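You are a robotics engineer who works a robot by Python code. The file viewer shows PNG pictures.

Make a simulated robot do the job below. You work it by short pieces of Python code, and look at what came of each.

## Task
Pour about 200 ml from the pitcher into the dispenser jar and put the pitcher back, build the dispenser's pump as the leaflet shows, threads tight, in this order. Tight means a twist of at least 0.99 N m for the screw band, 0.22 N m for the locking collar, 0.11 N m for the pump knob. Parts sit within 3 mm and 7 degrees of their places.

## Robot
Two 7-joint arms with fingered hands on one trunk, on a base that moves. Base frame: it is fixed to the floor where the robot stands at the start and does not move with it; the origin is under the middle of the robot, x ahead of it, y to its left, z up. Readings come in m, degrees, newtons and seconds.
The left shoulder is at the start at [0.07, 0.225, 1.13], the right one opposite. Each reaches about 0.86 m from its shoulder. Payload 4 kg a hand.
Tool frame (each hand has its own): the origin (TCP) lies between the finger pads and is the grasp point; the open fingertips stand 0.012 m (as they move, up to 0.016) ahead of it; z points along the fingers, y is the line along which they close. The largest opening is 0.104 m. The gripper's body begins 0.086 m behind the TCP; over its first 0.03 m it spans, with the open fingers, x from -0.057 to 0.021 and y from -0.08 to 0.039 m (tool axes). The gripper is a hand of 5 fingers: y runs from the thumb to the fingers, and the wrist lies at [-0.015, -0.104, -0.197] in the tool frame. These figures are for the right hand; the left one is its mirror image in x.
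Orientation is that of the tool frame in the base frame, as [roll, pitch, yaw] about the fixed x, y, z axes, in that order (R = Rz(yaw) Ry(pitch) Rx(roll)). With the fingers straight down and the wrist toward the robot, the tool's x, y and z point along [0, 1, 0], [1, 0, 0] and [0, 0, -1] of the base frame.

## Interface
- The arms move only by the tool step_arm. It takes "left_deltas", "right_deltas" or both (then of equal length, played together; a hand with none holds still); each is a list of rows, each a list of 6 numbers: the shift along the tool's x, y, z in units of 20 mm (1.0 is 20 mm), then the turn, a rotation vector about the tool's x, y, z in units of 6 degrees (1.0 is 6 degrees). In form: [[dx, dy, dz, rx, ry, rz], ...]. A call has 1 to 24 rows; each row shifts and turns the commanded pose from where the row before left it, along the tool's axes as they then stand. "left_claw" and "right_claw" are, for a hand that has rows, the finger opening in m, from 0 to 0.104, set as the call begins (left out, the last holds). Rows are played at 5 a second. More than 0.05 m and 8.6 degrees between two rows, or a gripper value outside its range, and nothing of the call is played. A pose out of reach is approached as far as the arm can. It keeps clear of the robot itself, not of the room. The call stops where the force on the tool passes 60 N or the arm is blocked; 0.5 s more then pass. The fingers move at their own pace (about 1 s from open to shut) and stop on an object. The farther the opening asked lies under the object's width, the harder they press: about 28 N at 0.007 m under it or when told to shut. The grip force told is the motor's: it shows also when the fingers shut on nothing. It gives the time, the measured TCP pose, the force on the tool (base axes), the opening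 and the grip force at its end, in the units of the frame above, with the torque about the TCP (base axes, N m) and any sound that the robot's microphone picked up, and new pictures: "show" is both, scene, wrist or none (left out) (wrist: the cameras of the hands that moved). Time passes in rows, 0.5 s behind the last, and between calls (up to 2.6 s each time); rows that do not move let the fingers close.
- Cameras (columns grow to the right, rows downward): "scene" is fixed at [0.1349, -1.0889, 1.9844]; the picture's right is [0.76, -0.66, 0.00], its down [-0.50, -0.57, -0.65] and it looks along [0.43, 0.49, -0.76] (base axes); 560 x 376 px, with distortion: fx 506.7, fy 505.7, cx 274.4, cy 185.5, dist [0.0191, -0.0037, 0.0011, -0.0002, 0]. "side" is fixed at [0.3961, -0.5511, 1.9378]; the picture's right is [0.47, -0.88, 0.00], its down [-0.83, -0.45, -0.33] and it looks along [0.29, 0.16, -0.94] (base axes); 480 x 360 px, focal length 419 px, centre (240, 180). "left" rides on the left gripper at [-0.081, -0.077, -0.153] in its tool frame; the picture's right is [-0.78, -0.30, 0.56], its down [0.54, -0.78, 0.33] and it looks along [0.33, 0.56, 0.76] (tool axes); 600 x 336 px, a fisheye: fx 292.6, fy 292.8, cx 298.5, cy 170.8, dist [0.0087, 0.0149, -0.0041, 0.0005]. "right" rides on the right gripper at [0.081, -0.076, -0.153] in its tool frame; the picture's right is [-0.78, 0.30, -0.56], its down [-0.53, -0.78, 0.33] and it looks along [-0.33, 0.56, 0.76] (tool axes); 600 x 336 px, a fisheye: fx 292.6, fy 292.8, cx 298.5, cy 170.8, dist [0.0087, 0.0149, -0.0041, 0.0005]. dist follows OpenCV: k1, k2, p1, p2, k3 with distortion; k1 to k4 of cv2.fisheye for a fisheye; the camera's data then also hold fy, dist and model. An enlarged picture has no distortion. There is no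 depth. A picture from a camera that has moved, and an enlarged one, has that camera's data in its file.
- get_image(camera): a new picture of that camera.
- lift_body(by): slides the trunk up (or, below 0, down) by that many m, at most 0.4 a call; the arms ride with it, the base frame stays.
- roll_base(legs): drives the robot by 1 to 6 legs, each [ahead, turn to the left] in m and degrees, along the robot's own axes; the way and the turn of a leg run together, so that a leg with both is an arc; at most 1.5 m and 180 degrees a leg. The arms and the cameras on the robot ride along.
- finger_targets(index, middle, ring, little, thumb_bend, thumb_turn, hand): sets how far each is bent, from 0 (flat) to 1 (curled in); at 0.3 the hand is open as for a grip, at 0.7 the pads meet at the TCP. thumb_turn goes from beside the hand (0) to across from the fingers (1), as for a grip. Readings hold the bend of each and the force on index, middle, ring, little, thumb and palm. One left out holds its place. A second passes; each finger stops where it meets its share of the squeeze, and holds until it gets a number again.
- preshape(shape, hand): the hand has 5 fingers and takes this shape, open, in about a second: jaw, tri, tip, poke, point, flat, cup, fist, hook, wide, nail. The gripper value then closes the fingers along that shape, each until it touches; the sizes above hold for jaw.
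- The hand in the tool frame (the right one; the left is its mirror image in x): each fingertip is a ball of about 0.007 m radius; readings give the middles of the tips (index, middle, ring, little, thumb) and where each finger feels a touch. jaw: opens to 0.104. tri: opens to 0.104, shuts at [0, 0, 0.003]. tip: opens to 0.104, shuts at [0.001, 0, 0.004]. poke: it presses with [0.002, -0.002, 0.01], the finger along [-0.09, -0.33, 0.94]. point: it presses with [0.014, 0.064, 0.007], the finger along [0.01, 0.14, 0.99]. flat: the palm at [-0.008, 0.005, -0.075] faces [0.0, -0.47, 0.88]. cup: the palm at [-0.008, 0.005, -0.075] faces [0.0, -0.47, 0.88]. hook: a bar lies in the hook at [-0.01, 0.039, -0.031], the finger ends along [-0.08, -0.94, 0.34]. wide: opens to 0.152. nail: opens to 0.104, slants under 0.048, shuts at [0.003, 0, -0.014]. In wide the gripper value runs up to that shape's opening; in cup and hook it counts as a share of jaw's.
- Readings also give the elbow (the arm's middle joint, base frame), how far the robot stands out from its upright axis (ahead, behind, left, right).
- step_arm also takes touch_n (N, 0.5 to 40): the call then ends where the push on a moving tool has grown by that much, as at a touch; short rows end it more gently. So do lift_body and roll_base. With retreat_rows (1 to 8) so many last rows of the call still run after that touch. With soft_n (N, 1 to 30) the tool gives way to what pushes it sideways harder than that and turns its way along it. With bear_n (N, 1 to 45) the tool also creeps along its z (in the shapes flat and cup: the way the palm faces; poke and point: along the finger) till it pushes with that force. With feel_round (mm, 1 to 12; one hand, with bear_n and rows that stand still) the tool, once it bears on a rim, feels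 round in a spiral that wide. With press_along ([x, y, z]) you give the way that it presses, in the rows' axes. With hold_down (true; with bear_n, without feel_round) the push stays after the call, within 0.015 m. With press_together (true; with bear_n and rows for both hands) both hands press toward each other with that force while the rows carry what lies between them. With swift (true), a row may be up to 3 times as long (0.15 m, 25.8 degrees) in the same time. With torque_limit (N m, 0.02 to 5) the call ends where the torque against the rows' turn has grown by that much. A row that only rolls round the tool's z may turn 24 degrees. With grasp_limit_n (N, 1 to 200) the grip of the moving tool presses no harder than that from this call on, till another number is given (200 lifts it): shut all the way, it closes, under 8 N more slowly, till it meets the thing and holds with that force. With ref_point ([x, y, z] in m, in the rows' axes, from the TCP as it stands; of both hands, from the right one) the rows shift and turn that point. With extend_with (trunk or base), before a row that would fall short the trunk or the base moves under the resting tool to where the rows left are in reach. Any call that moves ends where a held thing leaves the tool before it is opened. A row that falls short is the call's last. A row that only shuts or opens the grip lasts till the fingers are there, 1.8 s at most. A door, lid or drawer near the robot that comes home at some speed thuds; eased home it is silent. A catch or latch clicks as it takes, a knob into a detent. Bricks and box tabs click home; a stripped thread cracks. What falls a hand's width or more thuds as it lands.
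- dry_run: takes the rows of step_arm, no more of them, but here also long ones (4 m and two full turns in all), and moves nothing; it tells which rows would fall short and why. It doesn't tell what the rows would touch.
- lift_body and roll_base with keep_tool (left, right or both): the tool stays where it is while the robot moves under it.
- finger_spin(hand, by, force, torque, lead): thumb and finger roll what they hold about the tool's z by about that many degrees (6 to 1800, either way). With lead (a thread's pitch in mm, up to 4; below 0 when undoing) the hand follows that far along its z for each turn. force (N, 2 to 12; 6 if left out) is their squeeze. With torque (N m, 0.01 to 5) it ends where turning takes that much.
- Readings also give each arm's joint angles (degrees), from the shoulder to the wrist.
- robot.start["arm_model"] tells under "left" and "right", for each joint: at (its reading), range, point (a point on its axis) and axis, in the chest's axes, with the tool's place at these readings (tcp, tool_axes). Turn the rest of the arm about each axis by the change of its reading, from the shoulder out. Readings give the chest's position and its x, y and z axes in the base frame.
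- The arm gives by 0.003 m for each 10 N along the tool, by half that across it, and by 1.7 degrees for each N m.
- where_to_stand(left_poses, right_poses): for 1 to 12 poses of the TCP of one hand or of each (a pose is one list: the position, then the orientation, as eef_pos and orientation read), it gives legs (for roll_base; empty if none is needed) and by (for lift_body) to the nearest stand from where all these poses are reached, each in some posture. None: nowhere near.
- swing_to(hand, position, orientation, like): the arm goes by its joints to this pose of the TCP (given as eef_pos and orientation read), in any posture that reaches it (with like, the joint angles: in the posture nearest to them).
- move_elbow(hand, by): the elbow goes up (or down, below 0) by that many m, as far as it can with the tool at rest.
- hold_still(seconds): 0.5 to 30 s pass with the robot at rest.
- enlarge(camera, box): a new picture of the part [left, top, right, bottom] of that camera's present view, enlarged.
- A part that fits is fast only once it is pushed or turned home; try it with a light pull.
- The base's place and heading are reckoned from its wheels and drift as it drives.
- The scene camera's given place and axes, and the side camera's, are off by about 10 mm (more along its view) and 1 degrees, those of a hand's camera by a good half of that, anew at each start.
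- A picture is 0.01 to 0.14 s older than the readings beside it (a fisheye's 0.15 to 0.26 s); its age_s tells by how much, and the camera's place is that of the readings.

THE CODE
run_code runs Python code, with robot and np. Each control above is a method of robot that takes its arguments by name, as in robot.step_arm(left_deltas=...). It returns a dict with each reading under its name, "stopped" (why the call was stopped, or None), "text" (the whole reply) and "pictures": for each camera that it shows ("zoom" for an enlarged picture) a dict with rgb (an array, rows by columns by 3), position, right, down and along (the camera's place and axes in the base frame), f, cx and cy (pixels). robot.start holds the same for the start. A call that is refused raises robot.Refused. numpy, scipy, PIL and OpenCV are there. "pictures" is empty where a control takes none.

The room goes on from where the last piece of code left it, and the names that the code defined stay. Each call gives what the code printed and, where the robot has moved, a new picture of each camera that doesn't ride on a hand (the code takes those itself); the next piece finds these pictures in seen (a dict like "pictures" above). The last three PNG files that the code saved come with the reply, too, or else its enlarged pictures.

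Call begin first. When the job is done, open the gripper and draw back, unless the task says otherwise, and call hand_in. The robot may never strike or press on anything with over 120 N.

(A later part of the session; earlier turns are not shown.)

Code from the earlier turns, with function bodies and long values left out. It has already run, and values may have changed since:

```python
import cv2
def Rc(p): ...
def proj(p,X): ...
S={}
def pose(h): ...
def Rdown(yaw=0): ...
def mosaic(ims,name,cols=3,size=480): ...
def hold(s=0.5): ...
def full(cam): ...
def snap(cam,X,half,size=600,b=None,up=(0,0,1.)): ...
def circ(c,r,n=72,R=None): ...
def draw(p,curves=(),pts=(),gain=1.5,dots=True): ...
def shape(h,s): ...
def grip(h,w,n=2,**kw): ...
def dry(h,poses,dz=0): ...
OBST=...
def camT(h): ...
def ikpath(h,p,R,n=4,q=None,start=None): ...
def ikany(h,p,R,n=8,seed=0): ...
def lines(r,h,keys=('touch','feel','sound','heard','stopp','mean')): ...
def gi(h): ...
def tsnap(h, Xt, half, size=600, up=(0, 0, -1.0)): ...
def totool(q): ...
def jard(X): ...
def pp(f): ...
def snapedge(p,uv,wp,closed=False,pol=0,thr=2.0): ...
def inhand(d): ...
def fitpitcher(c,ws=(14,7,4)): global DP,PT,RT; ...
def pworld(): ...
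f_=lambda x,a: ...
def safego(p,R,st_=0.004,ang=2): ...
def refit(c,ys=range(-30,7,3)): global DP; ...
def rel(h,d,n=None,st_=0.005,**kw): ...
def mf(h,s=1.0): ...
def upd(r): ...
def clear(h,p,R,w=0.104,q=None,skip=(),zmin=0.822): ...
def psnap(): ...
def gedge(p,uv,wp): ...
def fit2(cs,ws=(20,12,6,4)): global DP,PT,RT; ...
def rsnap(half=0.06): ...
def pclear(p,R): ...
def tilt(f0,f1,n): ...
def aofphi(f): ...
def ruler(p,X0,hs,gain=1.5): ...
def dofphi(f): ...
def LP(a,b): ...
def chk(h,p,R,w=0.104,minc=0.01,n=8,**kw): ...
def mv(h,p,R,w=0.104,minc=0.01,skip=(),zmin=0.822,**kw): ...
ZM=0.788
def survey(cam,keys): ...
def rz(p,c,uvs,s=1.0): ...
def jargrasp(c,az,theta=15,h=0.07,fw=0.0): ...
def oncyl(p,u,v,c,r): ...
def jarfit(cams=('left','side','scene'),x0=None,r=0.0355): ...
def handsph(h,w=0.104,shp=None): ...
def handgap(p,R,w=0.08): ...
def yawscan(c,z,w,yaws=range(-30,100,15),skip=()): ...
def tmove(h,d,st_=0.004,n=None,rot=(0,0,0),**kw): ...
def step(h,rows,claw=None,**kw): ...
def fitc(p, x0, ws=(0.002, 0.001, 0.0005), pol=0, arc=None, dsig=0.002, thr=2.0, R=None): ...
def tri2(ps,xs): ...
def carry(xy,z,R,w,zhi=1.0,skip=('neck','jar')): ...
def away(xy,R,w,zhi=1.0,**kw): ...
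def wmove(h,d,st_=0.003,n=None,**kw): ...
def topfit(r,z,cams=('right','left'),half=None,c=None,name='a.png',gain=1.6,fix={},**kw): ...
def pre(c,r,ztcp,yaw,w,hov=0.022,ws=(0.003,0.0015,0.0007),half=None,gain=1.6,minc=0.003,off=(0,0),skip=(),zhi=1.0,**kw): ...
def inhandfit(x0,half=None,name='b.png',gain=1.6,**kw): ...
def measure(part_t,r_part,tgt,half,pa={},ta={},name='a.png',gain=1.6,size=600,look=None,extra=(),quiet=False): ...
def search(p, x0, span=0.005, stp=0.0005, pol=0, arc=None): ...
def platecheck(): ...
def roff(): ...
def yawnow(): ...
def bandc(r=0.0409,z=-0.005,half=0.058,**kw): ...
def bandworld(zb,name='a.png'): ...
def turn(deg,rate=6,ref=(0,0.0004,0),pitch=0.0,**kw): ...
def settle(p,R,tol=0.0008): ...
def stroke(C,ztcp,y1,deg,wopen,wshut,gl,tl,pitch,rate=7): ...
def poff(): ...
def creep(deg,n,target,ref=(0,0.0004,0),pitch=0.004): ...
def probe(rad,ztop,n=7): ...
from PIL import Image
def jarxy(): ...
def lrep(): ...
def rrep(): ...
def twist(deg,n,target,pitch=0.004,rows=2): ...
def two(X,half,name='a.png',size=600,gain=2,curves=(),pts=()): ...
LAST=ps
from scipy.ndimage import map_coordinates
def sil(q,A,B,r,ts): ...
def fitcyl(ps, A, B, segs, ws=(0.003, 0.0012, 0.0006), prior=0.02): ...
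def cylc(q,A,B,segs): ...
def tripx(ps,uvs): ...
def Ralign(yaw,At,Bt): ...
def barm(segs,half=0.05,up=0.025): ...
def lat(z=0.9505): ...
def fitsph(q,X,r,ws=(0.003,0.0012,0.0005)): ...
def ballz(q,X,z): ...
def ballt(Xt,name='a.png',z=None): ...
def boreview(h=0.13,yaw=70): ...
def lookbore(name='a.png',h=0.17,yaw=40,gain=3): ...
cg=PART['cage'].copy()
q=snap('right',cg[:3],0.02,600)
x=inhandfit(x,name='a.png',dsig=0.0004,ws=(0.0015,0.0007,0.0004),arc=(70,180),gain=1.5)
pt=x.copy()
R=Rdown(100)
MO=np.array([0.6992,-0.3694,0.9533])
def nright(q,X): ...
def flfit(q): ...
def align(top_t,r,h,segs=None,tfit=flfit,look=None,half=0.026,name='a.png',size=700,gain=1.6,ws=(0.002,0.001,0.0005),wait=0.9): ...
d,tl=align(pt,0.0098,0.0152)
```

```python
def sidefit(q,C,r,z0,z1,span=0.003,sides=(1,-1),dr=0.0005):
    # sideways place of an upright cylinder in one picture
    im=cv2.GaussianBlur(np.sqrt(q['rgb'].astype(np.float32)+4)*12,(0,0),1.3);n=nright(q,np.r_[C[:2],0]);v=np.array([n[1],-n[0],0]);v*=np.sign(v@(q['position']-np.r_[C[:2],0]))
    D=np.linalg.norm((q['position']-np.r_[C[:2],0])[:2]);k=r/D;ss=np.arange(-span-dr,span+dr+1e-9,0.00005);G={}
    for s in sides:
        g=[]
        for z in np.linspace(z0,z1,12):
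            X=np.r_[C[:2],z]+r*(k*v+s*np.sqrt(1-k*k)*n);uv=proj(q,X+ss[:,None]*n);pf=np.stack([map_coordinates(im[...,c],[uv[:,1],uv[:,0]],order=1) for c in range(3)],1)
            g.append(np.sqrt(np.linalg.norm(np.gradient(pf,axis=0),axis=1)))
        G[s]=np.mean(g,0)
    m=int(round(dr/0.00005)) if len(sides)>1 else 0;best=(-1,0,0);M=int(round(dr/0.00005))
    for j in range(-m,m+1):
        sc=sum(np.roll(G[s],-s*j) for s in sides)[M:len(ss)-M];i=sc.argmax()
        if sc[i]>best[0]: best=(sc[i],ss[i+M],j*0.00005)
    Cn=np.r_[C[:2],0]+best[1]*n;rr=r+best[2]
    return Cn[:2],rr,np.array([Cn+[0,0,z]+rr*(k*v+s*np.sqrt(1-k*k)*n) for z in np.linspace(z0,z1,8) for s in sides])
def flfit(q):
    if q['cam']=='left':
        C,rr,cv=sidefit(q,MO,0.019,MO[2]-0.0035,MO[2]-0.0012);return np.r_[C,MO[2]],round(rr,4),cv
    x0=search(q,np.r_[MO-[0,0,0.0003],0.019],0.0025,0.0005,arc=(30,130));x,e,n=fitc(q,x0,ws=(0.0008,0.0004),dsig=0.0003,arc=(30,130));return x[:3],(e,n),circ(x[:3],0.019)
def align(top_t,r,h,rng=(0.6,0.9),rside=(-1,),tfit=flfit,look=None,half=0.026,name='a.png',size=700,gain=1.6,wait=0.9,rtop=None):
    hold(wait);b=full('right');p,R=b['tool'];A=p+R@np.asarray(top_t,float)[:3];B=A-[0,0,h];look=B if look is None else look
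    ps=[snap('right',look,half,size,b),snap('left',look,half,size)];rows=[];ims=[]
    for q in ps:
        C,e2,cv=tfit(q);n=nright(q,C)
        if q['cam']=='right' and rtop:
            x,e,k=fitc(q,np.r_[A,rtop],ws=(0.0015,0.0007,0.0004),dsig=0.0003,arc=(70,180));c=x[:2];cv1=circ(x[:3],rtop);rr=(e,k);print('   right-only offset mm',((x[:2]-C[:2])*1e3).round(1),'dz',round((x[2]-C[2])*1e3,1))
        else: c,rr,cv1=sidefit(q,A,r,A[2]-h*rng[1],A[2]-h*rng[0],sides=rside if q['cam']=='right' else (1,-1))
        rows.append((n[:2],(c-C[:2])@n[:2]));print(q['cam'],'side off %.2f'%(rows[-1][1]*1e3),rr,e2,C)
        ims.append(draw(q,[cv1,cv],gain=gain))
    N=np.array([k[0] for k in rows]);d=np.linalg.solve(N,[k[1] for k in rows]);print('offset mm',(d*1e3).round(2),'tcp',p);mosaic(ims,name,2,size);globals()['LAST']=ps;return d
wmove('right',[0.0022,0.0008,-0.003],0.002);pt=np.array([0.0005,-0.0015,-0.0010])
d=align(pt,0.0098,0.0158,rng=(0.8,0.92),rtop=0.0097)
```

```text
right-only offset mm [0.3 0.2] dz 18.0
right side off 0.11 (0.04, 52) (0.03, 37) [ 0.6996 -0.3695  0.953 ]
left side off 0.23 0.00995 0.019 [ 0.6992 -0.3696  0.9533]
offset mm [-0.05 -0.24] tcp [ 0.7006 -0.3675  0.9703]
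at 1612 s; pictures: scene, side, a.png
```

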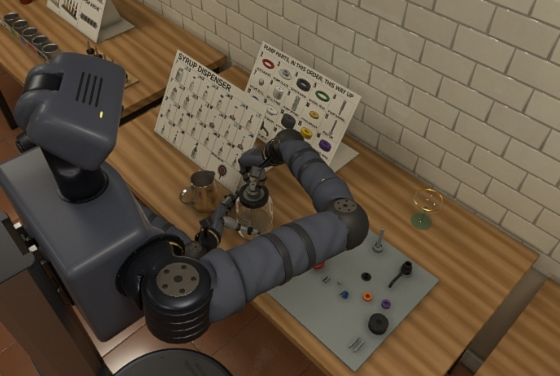

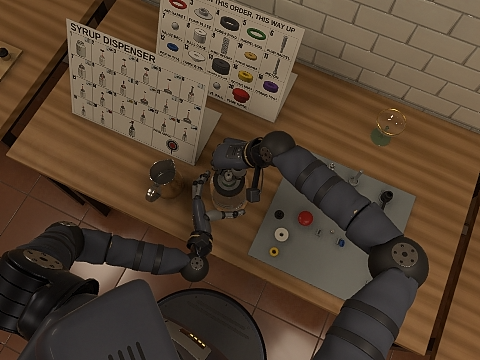

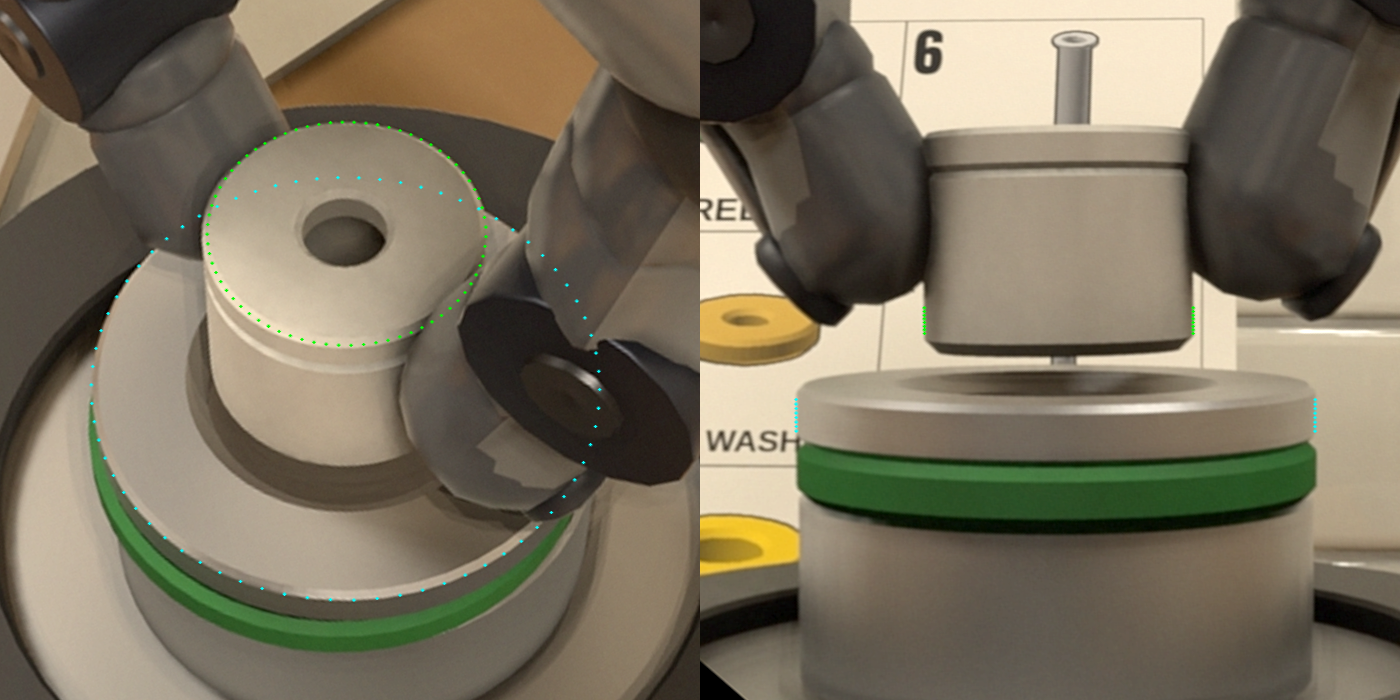

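```python
r=wmove('right',[0,0.0001,-0.0042],0.0007,touch_n=1.5)
d=align(pt,0.0098,0.0158,rng=(0.1,0.15),rtop=0.0097,name='b.png');print(S['right_mean force'])
if np.linalg.norm(d)<0.0009:
    r=grip('right',0.032,3);print([l for l in r['text'].split('\n') if 'hear' in l.lower()]);hold(0.5);two(MO,0.026);
```

```text
right-only offset mm [0.7 1.7] dz 13.5
right side off -0.43 (0.11, 52) (0.03, 34) [ 0.6987 -0.3697  0.9531]
left side off -0.67 0.0093 0.019 [ 0.6992 -0.3695  0.9533]
offset mm [-0.03  0.68] tcp [ 0.7003 -0.3663  0.966 ]
[-0.37, -0.02, 0.23]
[]
at 1617 s; pictures: scene, side, b.png, a.png
```

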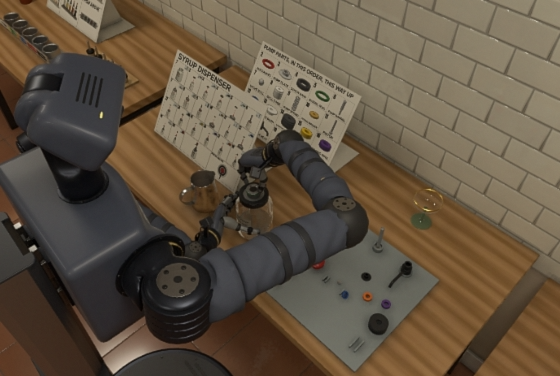

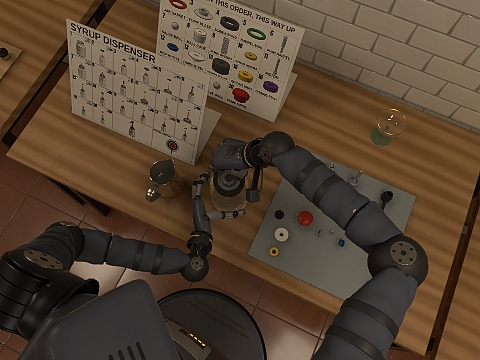

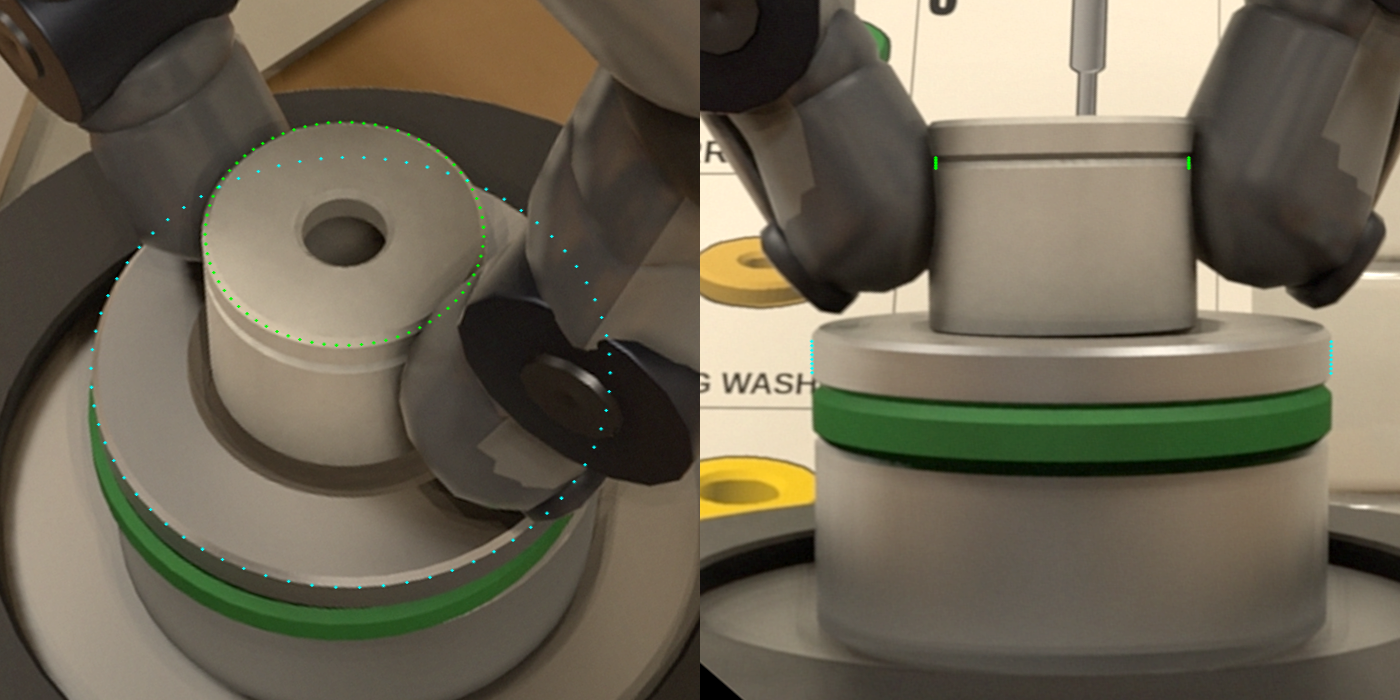

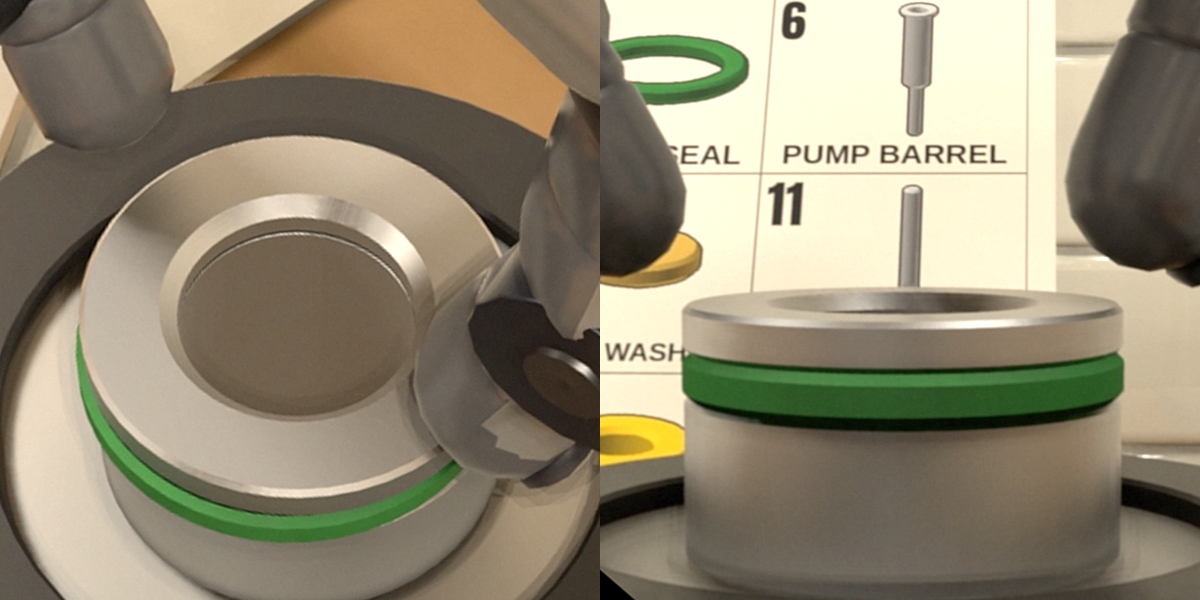

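```python
wmove('right',[0,0,0.035],0.008);q=lookbore(gain=2.2)
def depthfit(q,r,z0,z1,n=60):
    best=[]
    for z in np.linspace(z0,z1,n):
        x,e,k=fitc(q,np.r_[MO[:2],z,r],ws=(0.0006,0.0003),dsig=0.0001);best.append((k,-e,round(z,4)))
    return sorted(best)[::-1][:4]
print(depthfit(q,0.0097,0.85,0.90,21))
```

```text
[-0.002   0.0001]
[(78, -0.09, np.float64(0.89)), (74, -0.08, np.float64(0.885)), (72, -0.07, np.float64(0.88)), (66, -0.05, np.float64(0.8725))]
at 1623 s; pictures: scene, side, a.png
```

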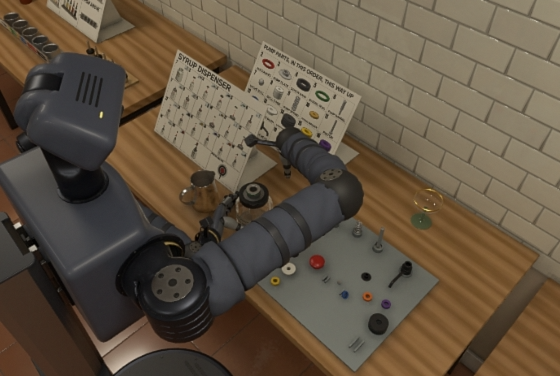

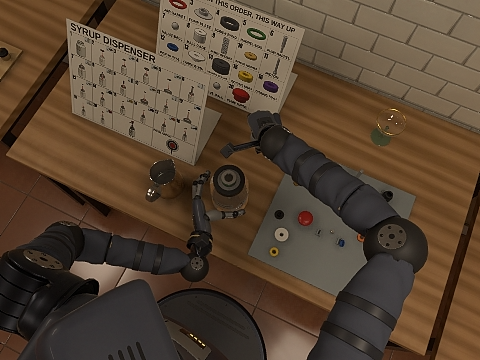

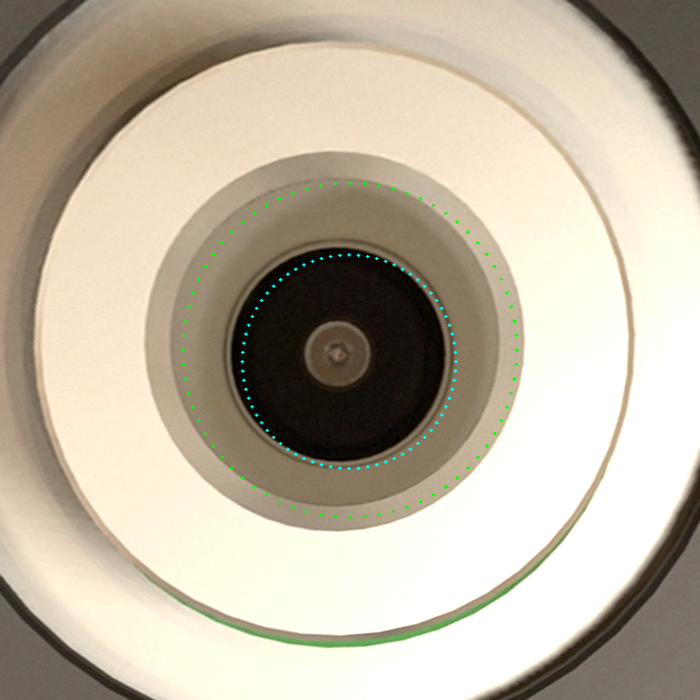

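```python
sp=np.array([0.8995,-0.5865,0.838]);yawscan(sp,0.833,0.034,range(0,100,10),skip=('spring',))
d=pre(sp,0.0088,0.833,60,0.034,hov=0.028,off=(0.0005,0.0004),gain=1.6,skip=('spring',),zhi=1.0,half=0.03);print(d)
q=snap('left',sp-[0,0,0.02],0.04,600);Image.fromarray(draw(q,[circ(sp,0.0092)],gain=1.8)).save('b.png')
```

```text
[(0, 0.014, 'piston'), (10, 0.015, 'piston'), (20, 0.018, 'piston'), (30, 0.024, 'piston'), (40, 0.031, 'piston'), (50, 0.032, 'piston'), (60, 0.027, 'piston'), (70, 0.023, 'piston'), (80, 0.019, 'piston'), (90, 0.018, 'piston')]
every row is in reach (0.027, 'piston')
seen [ 0.8995 -0.5863  0.838 ] 0.23 52 in tool [0.0001 0.0003 0.0244]
[-0.0004  0.0009  0.0294]
at 1630 s; pictures: scene, side, a.png, b.png
```

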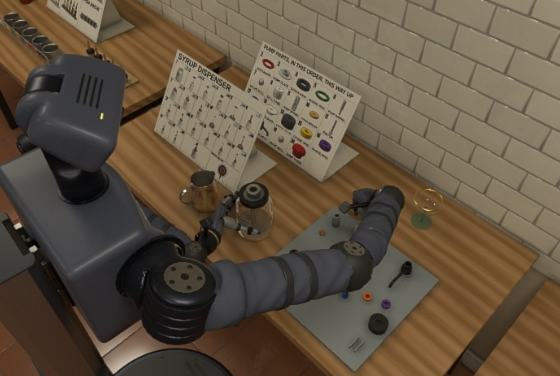

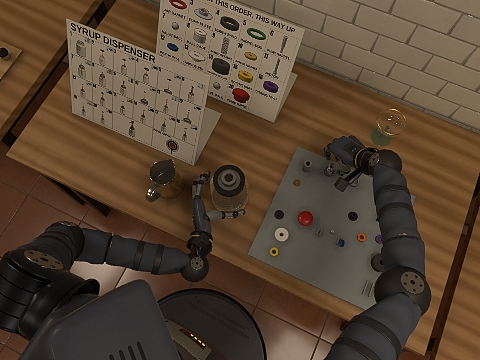

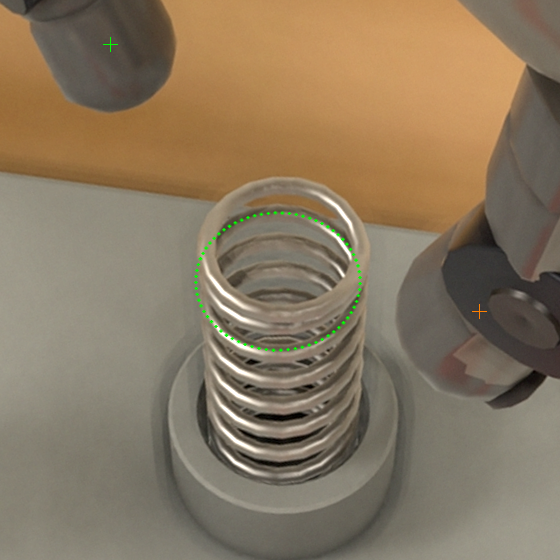

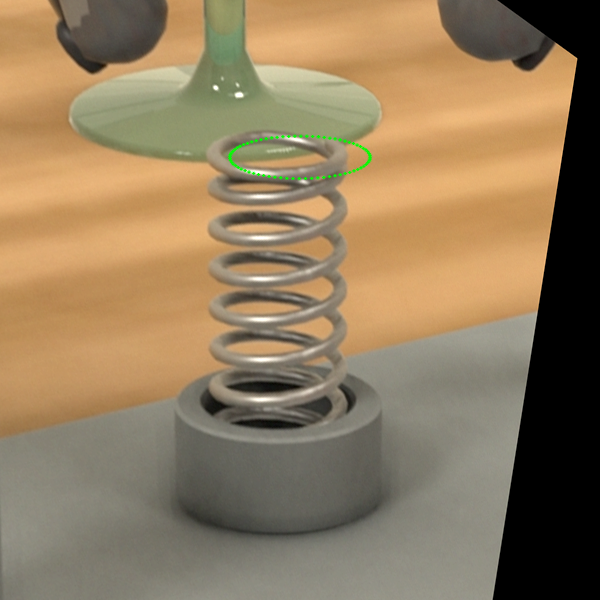

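```python
q=LAST[0];p,R=q['tool']
def px2z(q,u,v,z):
    d=Rc(q)@[(u-q['cx'])/q['f'],(v-q['cy'])/q['f'],1];return q['position']+d*(z-q['position'][2])/d[2]
cup=fitc(q,np.r_[px2z(q,283,420,0.802),0.0135],ws=(0.002,0.001,0.0005),dsig=0.0004);print('cup',cup)
for z in (0.837,0.839,0.841): print(z,px2z(q,285,249,z))
top=fitc(q,np.r_[px2z(q,285,249,0.839),0.009],ws=(0.0007,0.0004),dsig=0.0004,arc=(80,180));print('top',top)
Image.fromarray(draw(q,[circ(cup[0][:3],0.0135),circ(top[0][:3],0.009)],gain=1.6)).save('a.png')
```

```text
cup (array([ 0.903 , -0.5859,  0.8024,  0.0135]), 0.12, 46)
0.837 [ 0.9041 -0.586   0.837 ]
0.839 [ 0.9028 -0.5863  0.839 ]
0.841 [ 0.9015 -0.5866  0.841 ]
top (array([ 0.9032, -0.586 ,  0.8393,  0.009 ]), 0.04, 60)
at 1630 s; pictures: a.png
```

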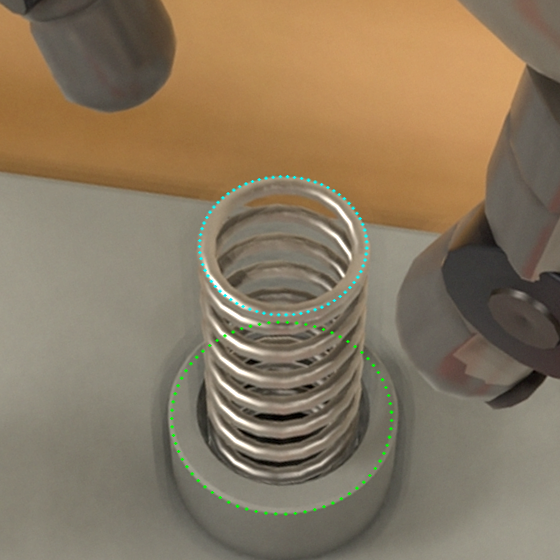

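```python
xt=R.T@(np.r_[0.9030,-0.5860,0.8393]-p);tmove('right',[xt[0]-0.0005,xt[1]+0.0009,0],0.003);tmove('right',[0,0,p[2]-0.8365],0.005,touch_n=2)
x=inhandfit([0.0005,-0.0009,-0.0028,0.009],name='b.png',dsig=0.0004,ws=(0.0012,0.0006,0.0004),arc=(80,180));print(S['right_eef_pos'])
if np.linalg.norm(x[:2]-[0.0005,-0.0009])>0.001: tmove('right',np.r_[x[:2]-[0.0005,-0.0009],0],n=1)
grip('right',0.0,6,grasp_limit_n=4);hold(0.5);rrep();print(S.get('right_touch'),S['right_fingertips'])
wmove('right',[0,0,0.024],0.004,touch_n=2);x=inhandfit(np.r_[0.0005,-0.001,x[2],0.009],name='a.png',dsig=0.0004,ws=(0.0012,0.0006,0.0004),arc=(80,180),gain=1.5,half=0.04);rrep()
```

```text
in hand [ 0.0006 -0.0006 -0.0029  0.009 ] 0.09 30
[0.9036, -0.5847, 0.8355]
yaw 60.0 z 0.8355 w 0.012 gf 3.9 ff [4.8, 0.0, 0.0, 0.1, 4.2, 0.0] F [0.0, -0.3, -0.6] M [0.01, -0.02, 0.02] | LM [0.02, 0.02, 0.03] Lff [0.0, 0.0, 0.0, 0.1, 0.1, 0.0]
[[-0.0004, 0.0068, 0.0049], None, None, None, [-0.0006, -0.0114, 0.0028]] [[0.001, 0.0122, 0.0038], [-0.008, -0.0029, -0.0554], [-0.0254, -0.0056, -0.0614], [-0.037, -0.0062, -0.0675], [-0.0003, -0.0177, 0.0032]]
in hand [ 0.0006 -0.001  -0.0029  0.009 ] 0.14 18
yaw 59.9 z 0.8585 w 0.0121 gf 4.2 ff [4.4, 0.1, 0.0, 0.1, 4.5, 0.0] F [-0.5, -0.3, -0.2] M [-0.01, 0.02, -0.01] | LM [0.0, 0.01, 0.01] Lff [0.1, 0.0, 0.0, 0.0, 0.0, 0.1]
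at 1639 s; pictures: scene, side, b.png, a.png
```

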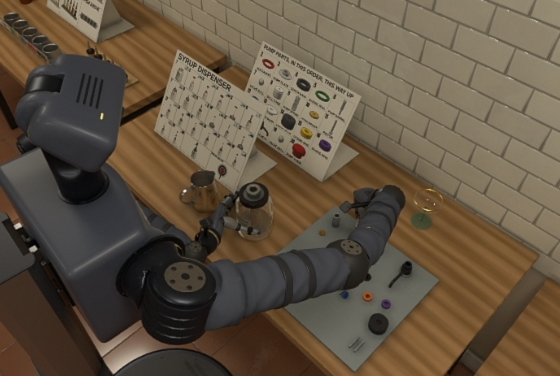

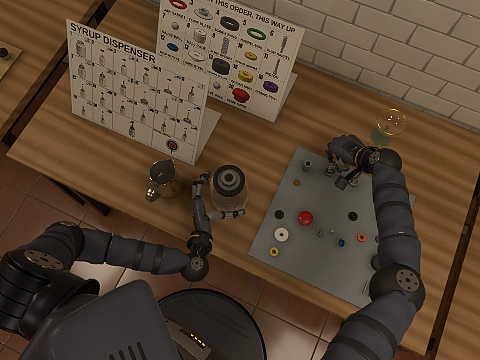

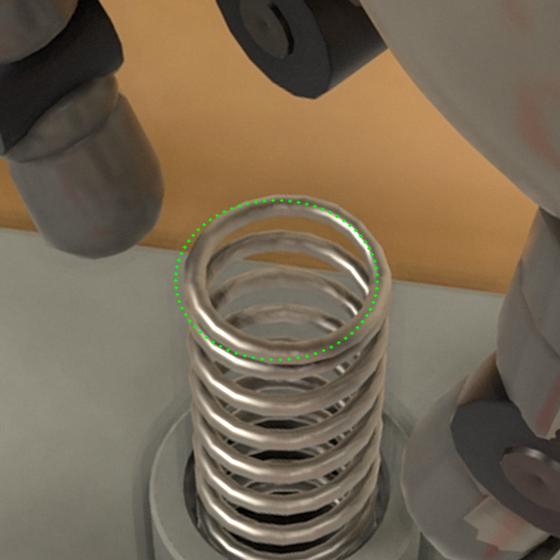

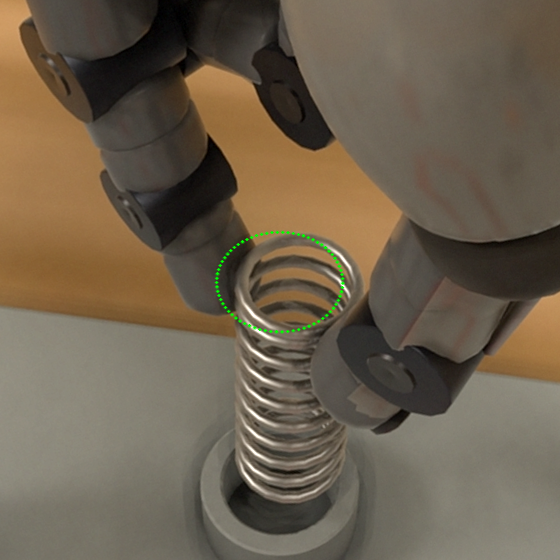

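```python
del OBST['spring'];OBST['scup']=(0.903,-0.586,0.014,0.803);pt=np.array([-0.0008,-0.0027,-0.003]);R=Rdown(100)
carry(MO[:2]-(R@np.r_[pt[:2],0])[:2],1.0075,R,0.02,zhi=1.025);hold(0.9);rrep();p,R=pose('right');A=p+R@pt
ps=two(MO+[0,0,0.022],0.04,size=760,gain=1.6,curves=[circ(A,0.009),circ(A-[0,0,0.05],0.009),circ(MO,0.019)])
```

```text
yaw 100.1 z 1.0079 w 0.011 gf 3.7 ff [4.5, 0.1, 0.0, 0.0, 4.7, 0.0] F [-0.4, 0.6, -0.2] M [-0.04, 0.01, 0.0] | LM [-0.01, 0.01, 0.0] Lff [0.0, 0.0, 0.1, 0.1, 0.1, 0.0]
at 1648 s; pictures: scene, side, a.png
```

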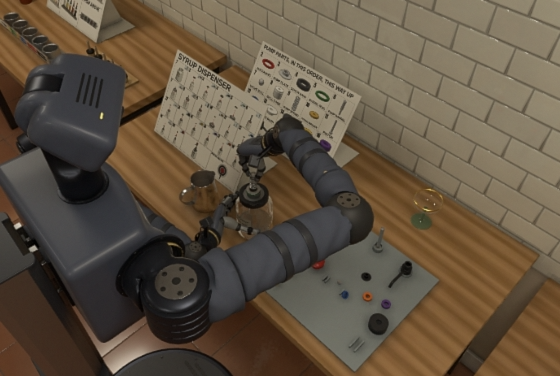

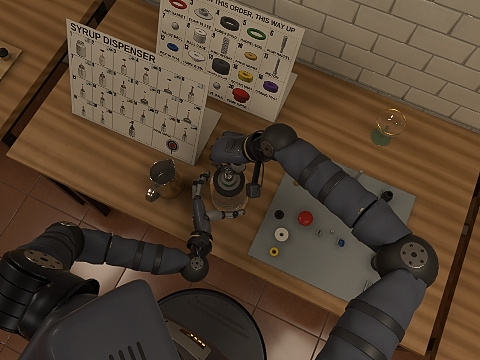

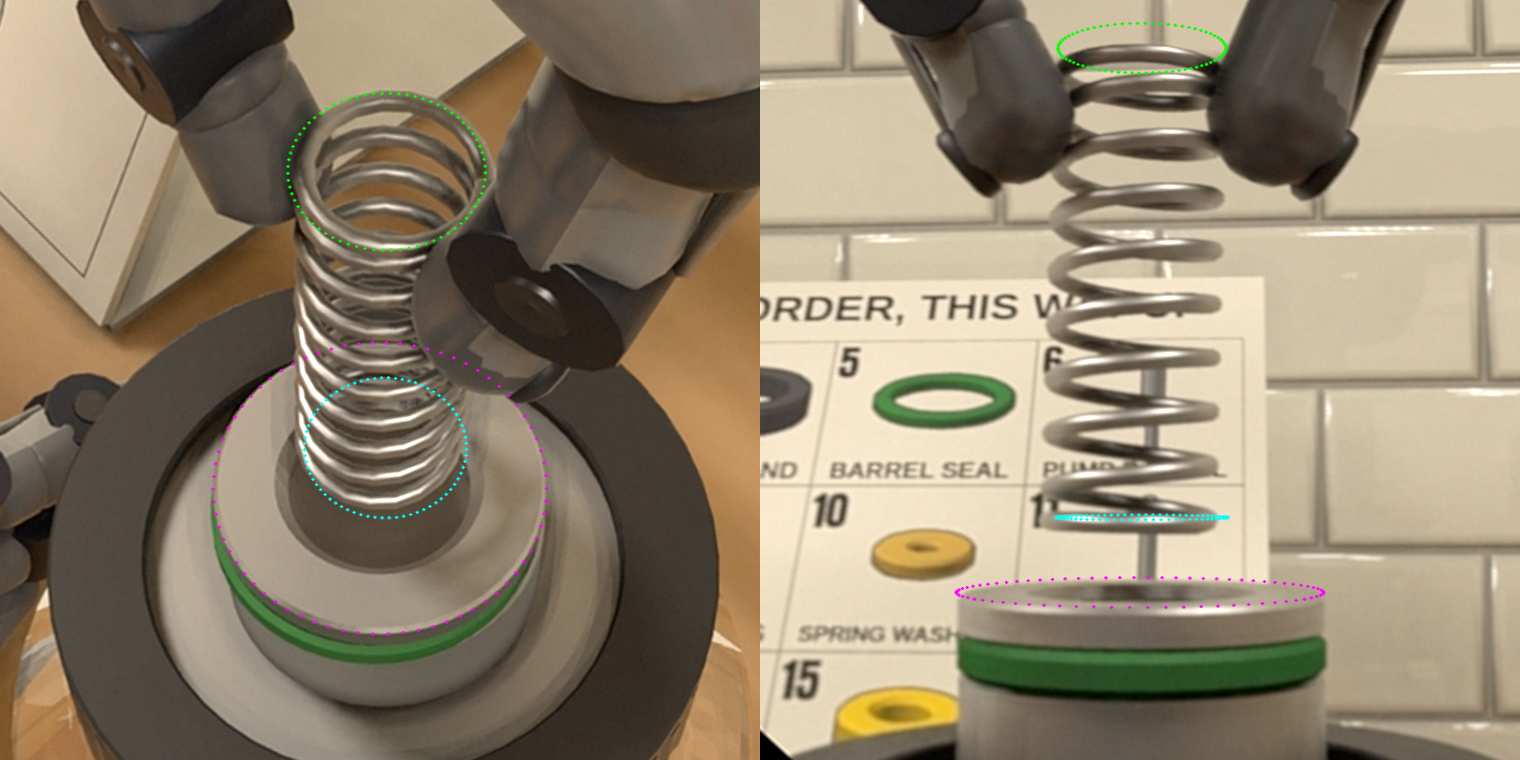

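```python
wmove('right',[-0.0011,-0.0013,0],n=1)
r=wmove('right',[0,0,-0.012],0.0012,touch_n=1.5);print(mf('right',0.6),S['right_eef_pos'])
if not r['stopped']:
    r=wmove('right',[0,0.0004,-0.026],0.002,touch_n=1.5);print(mf('right',0.6),S['right_eef_pos'])
two(MO+[0,0,0.008],0.03);rrep()
```

```text
[-0.26 -0.2  -0.09] [0.6952, -0.3683, 0.994]
[-0.06  0.33 -0.23] [0.6956, -0.3691, 0.9684]
yaw 100.1 z 0.9684 w 0.0117 gf 3.8 ff [4.6, 0.0, 0.0, 0.0, 4.6, 0.0] F [-0.9, 0.2, -0.1] M [0.0, -0.02, 0.01] | LM [-0.03, 0.01, 0.01] Lff [0.0, 0.0, 0.0, 0.0, 0.1, 0.1]
at 1655 s; pictures: scene, side, a.png
```

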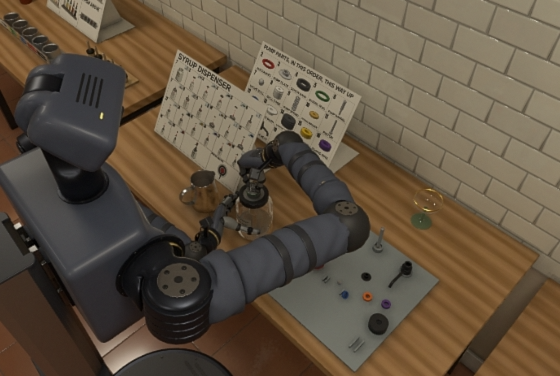

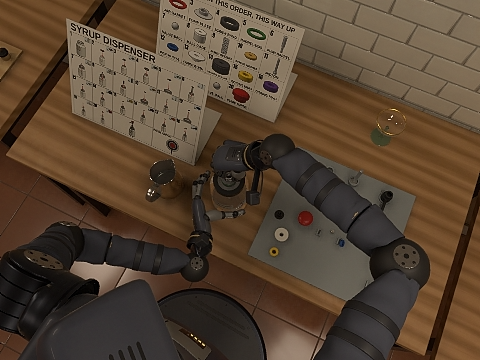

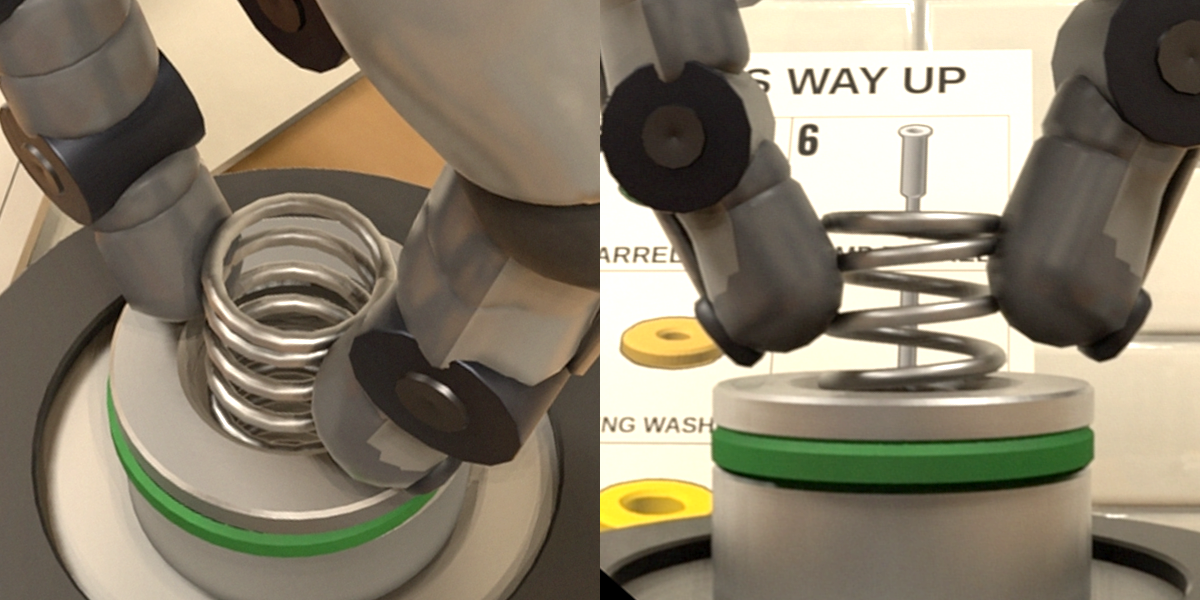

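```python
r=grip('right',0.032,3);print([l for l in r['text'].split('\n') if 'hear' in l.lower()]);wmove('right',[0,0,0.012],0.006);hold(0.8);q1=snap('right',MO-[0,0,0.008],0.022,600)
wmove('right',[0,0,0.022],0.008);q=lookbore(name='b.png',gain=2.2);mosaic([draw(q1,gain=2),draw(q,gain=2.2)],'a.png',2,600)
shape('right','nail');grip('right',0.03,2)
wa=np.array([0.830,-0.517,0.791]);yawscan(wa,ZM-0.005,0.03,range(-30,131,15))
```

```text
[]
[0.0005 0.0016]
[(-30, -0.003, 'holder'), (-15, -0.016, 'holder'), (0, -0.016, 'holder'), (15, -0.004, 'holder'), (30, -0.002, 'holder'), (45, -0.01, 'holder'), (60, -0.021, 'holder'), (75, -0.013, 'holder'), (90, -0.012, 'holder'), (105, -0.001, 'holder'), (120, 0.01, 'holder')]
at 1668 s; pictures: scene, side, b.png, a.png
```

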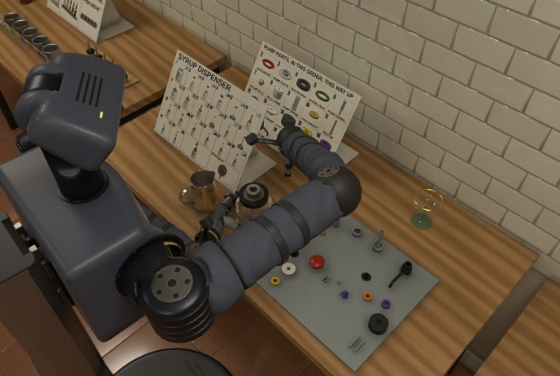

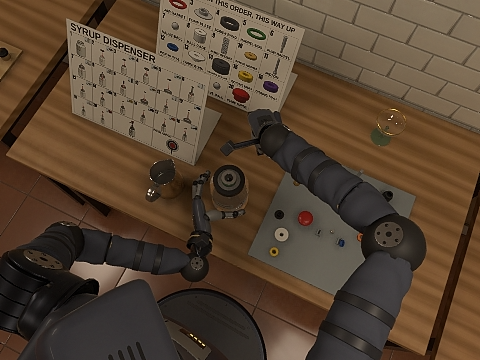

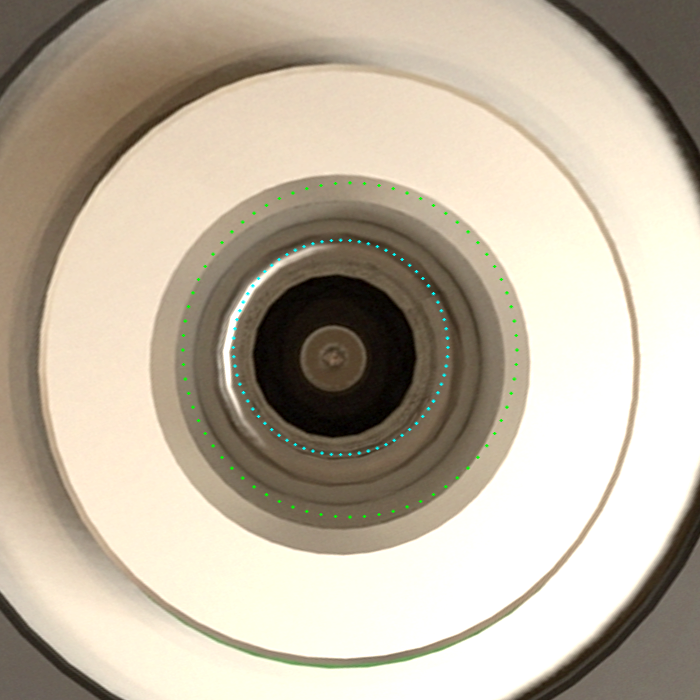

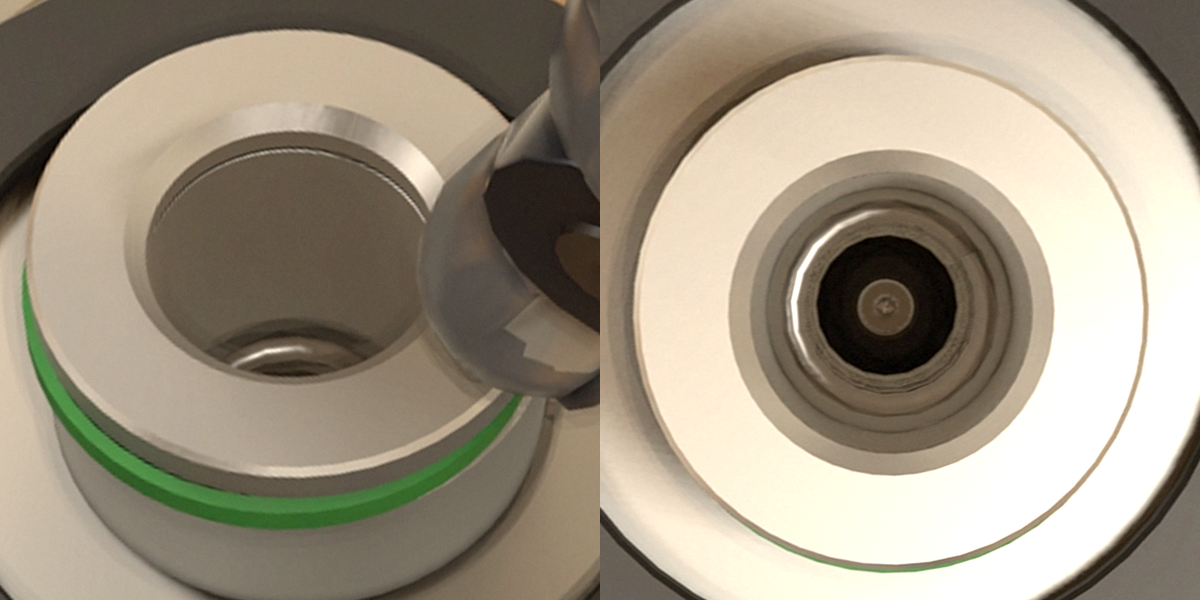

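```python
for y in list(range(-110,-29,10))+[110,115,120,125,130,140]:
    R=Rdown(y);t=np.r_[wa[:2],ZM-0.005];q,e=ikpath('right',t,R,6);q2,e2=ikpath('right',t+[0,0,0.1],R,6)
    print(y,clear('right',t,R,0.03,q,zmin=0.7),round(e,1),q.round(0),'| trunk-0.1',round(e2,1),q2.round(0))
```

```text
-110 (0.025, 'holder') 45.1 [ 61. -21. -75.   7.  38. -91. 145.] | trunk-0.1 15.3 [  70.  -22.  -81.    7.   48. -101.  142.]
-100 (0.031, 'holder') 34.2 [ 60. -21. -77.   7.  35. -88. 137.] | trunk-0.1 3.8 [ 69. -23. -86.   7.  48. -98. 134.]
-90 (0.031, 'holder') 22.2 [ 60. -22. -87.   7.  41. -84. 131.] | trunk-0.1 0.0 [ 71. -14. -99.  29.  59. -99. 136.]
-80 (0.018, 'neck') 9.5 [ 59. -22. -88.   7.  38. -81. 124.] | trunk-0.1 0.0 [  75.   -9. -107.   41.   64.  -95.  136.]
-70 (0.008, 'neck') 0.0 [ 60. -16. -96.  21.  42. -81. 122.] | trunk-0.1 0.0 [  79.   -6. -114.   50.   67.  -90.  134.]
-60 (0.004, 'neck') 0.0 [  64.   -9. -108.   36.   49.  -79.  123.] | trunk-0.1 0.0 [  80.   -2. -115.   58.   64.  -86.  130.]
-50 (0.005, 'neck') 0.0 [  68.   -5. -116.   46.   52.  -73.  122.] | trunk-0.1 0.0 [  81.    1. -116.   65.   60.  -82.  126.]
-40 (0.005, 'holder') 0.0 [  69.   -1. -118.   53.   49.  -69.  119.] | trunk-0.1 0.0 [  83.    4. -117.   70.   56.  -77.  121.]
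-30 (-0.003, 'holder') 0.0 [  70.    2. -118.   59.   45.  -64.  115.] | trunk-0.1 0.0 [  83.    7. -118.   75.   52.  -72.  115.]
110 (0.003, 'holder') 20.7 [  63.   -4.  -88.    7.  120.  -71. -112.] | trunk-0.1 0.0 [ 72.   6. -93.  30. 124. -73. -97.]
115 (0.006, 'holder') 26.8 [  63.   -5.  -91.    7.  122.  -73. -116.] | trunk-0.1 0.0 [  72.    2.  -93.   22.  125.  -78. -104.]
120 (0.01, 'holder') 32.7 [  63.   -5.  -87.    7.  117.  -75. -119.] | trunk-0.1 2.2 [  72.   -5.  -93.    7.  124.  -85. -114.]
125 (0.008, 'holder') 38.4 [  63.   -6.  -86.    7.  114.  -77. -122.] | trunk-0.1 8.2 [  72.   -6.  -94.    7.  124.  -87. -118.]
130 (0.005, 'holder') 43.7 [  64.   -6.  -89.    7.  116.  -79. -126.] | trunk-0.1 13.9 [  72.   -6.  -93.    7.  122.  -89. -121.]
140 (-0.002, 'holder') 53.5 [  64.   -7.  -89.    7.  111.  -83. -132.] | trunk-0.1 24.3 [  73.   -7.  -92.    7.  117.  -93. -128.]
at 1668 s; pictures: none, as the robot has not moved
```

```python
mv('right',np.array([0.80,-0.52,1.0]),Rdown(80),0.03,0.02,step_=0.02)
print(S['left_eef_pos'],S['left_elbow'],S['left_joint angles'])
r=upd(robot.lift_body(by=-0.15,keep_tool='both'));print(r['stopped'],S['chest position'],S['left_eef_pos'],S['left_elbow'],S['left_joint angles'],S['left_finger forces'],S['right_eef_pos'],S['right_joint angles'])
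for y in (110,115,120):
    R=Rdown(y);print(y,dry('right',[(np.r_[wa[:2],0.9],R),(np.r_[wa[:2],ZM-0.006],R)])[:150].split('\n')[0],ikpath('right',np.r_[wa[:2],ZM-0.005],R,5)[0].round(0))
```

```text
[0.6909, -0.3638, 0.8545] [0.3718, -0.1209, 0.9833] [14.0, 27.1, -75.7, 97.5, 121.7, 86.9, 5.0]
None [0.2203, -0.4765, 1.1282] [0.6908, -0.3628, 0.8554] [0.3922, -0.0974, 0.8532] [18.9, 31.1, -70.8, 124.9, 128.6, 97.2, -18.0] [0.0, 0.0, 0.0, 0.0, 0.0, 0.0] [0.8015, -0.5219, 1.0014] [101.3, 29.5, -95.5, 79.2, 120.5, -60.5, -36.2]
110 every row is in reach [ 77.  11. -93.  40. 124. -73. -90.]
115 every row is in reach [ 77.   8. -93.  35. 124. -78. -96.]
120 every row is in reach [  77.    4.  -93.   28.  125.  -83. -103.]
at 1673 s; pictures: scene, side
```

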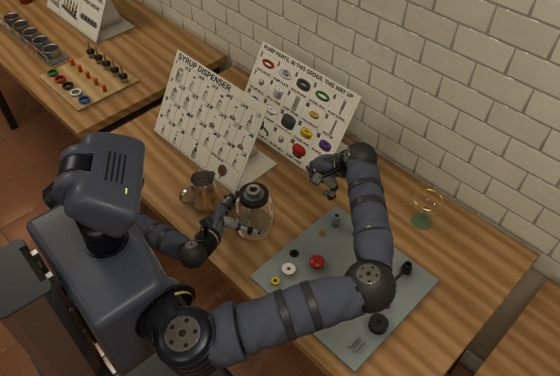

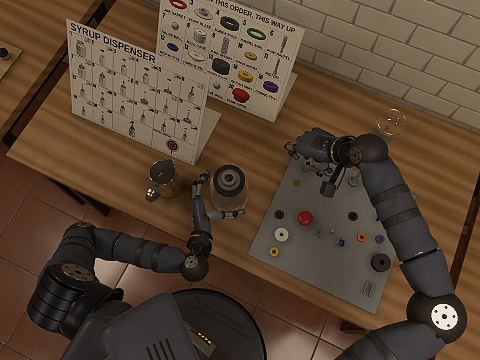

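```python
d=pre(wa,0.0097,ZM-0.002,119,0.03,hov=0.02,off=(0.002,0.0003),gain=1.8,zhi=0.95,half=0.03);print(d,S['right_joint angles'],S['right_fingertips'])
q=snap('right',wa+[0.02,0,0.01],0.06,600);Image.fromarray(draw(q,gain=1.8)).save('b.png')
```

```text
every row is in reach (0.011, 'holder')
seen [ 0.8301 -0.5171  0.7909] 0.2 46 in tool [ 0.0014 -0.0004  0.0143]
[-0.0006  0.0003  0.0192] [78.9, 5.7, -92.2, 31.7, 124.0, -82.8, -99.0] [[0.0012, 0.0223, -0.0141], [-0.009, -0.0042, -0.0464], [-0.0241, -0.0073, -0.0558], [-0.0362, -0.0094, -0.0619], [0.0019, -0.0231, -0.0149]]
at 1678 s; pictures: scene, side, a.png, b.png
```

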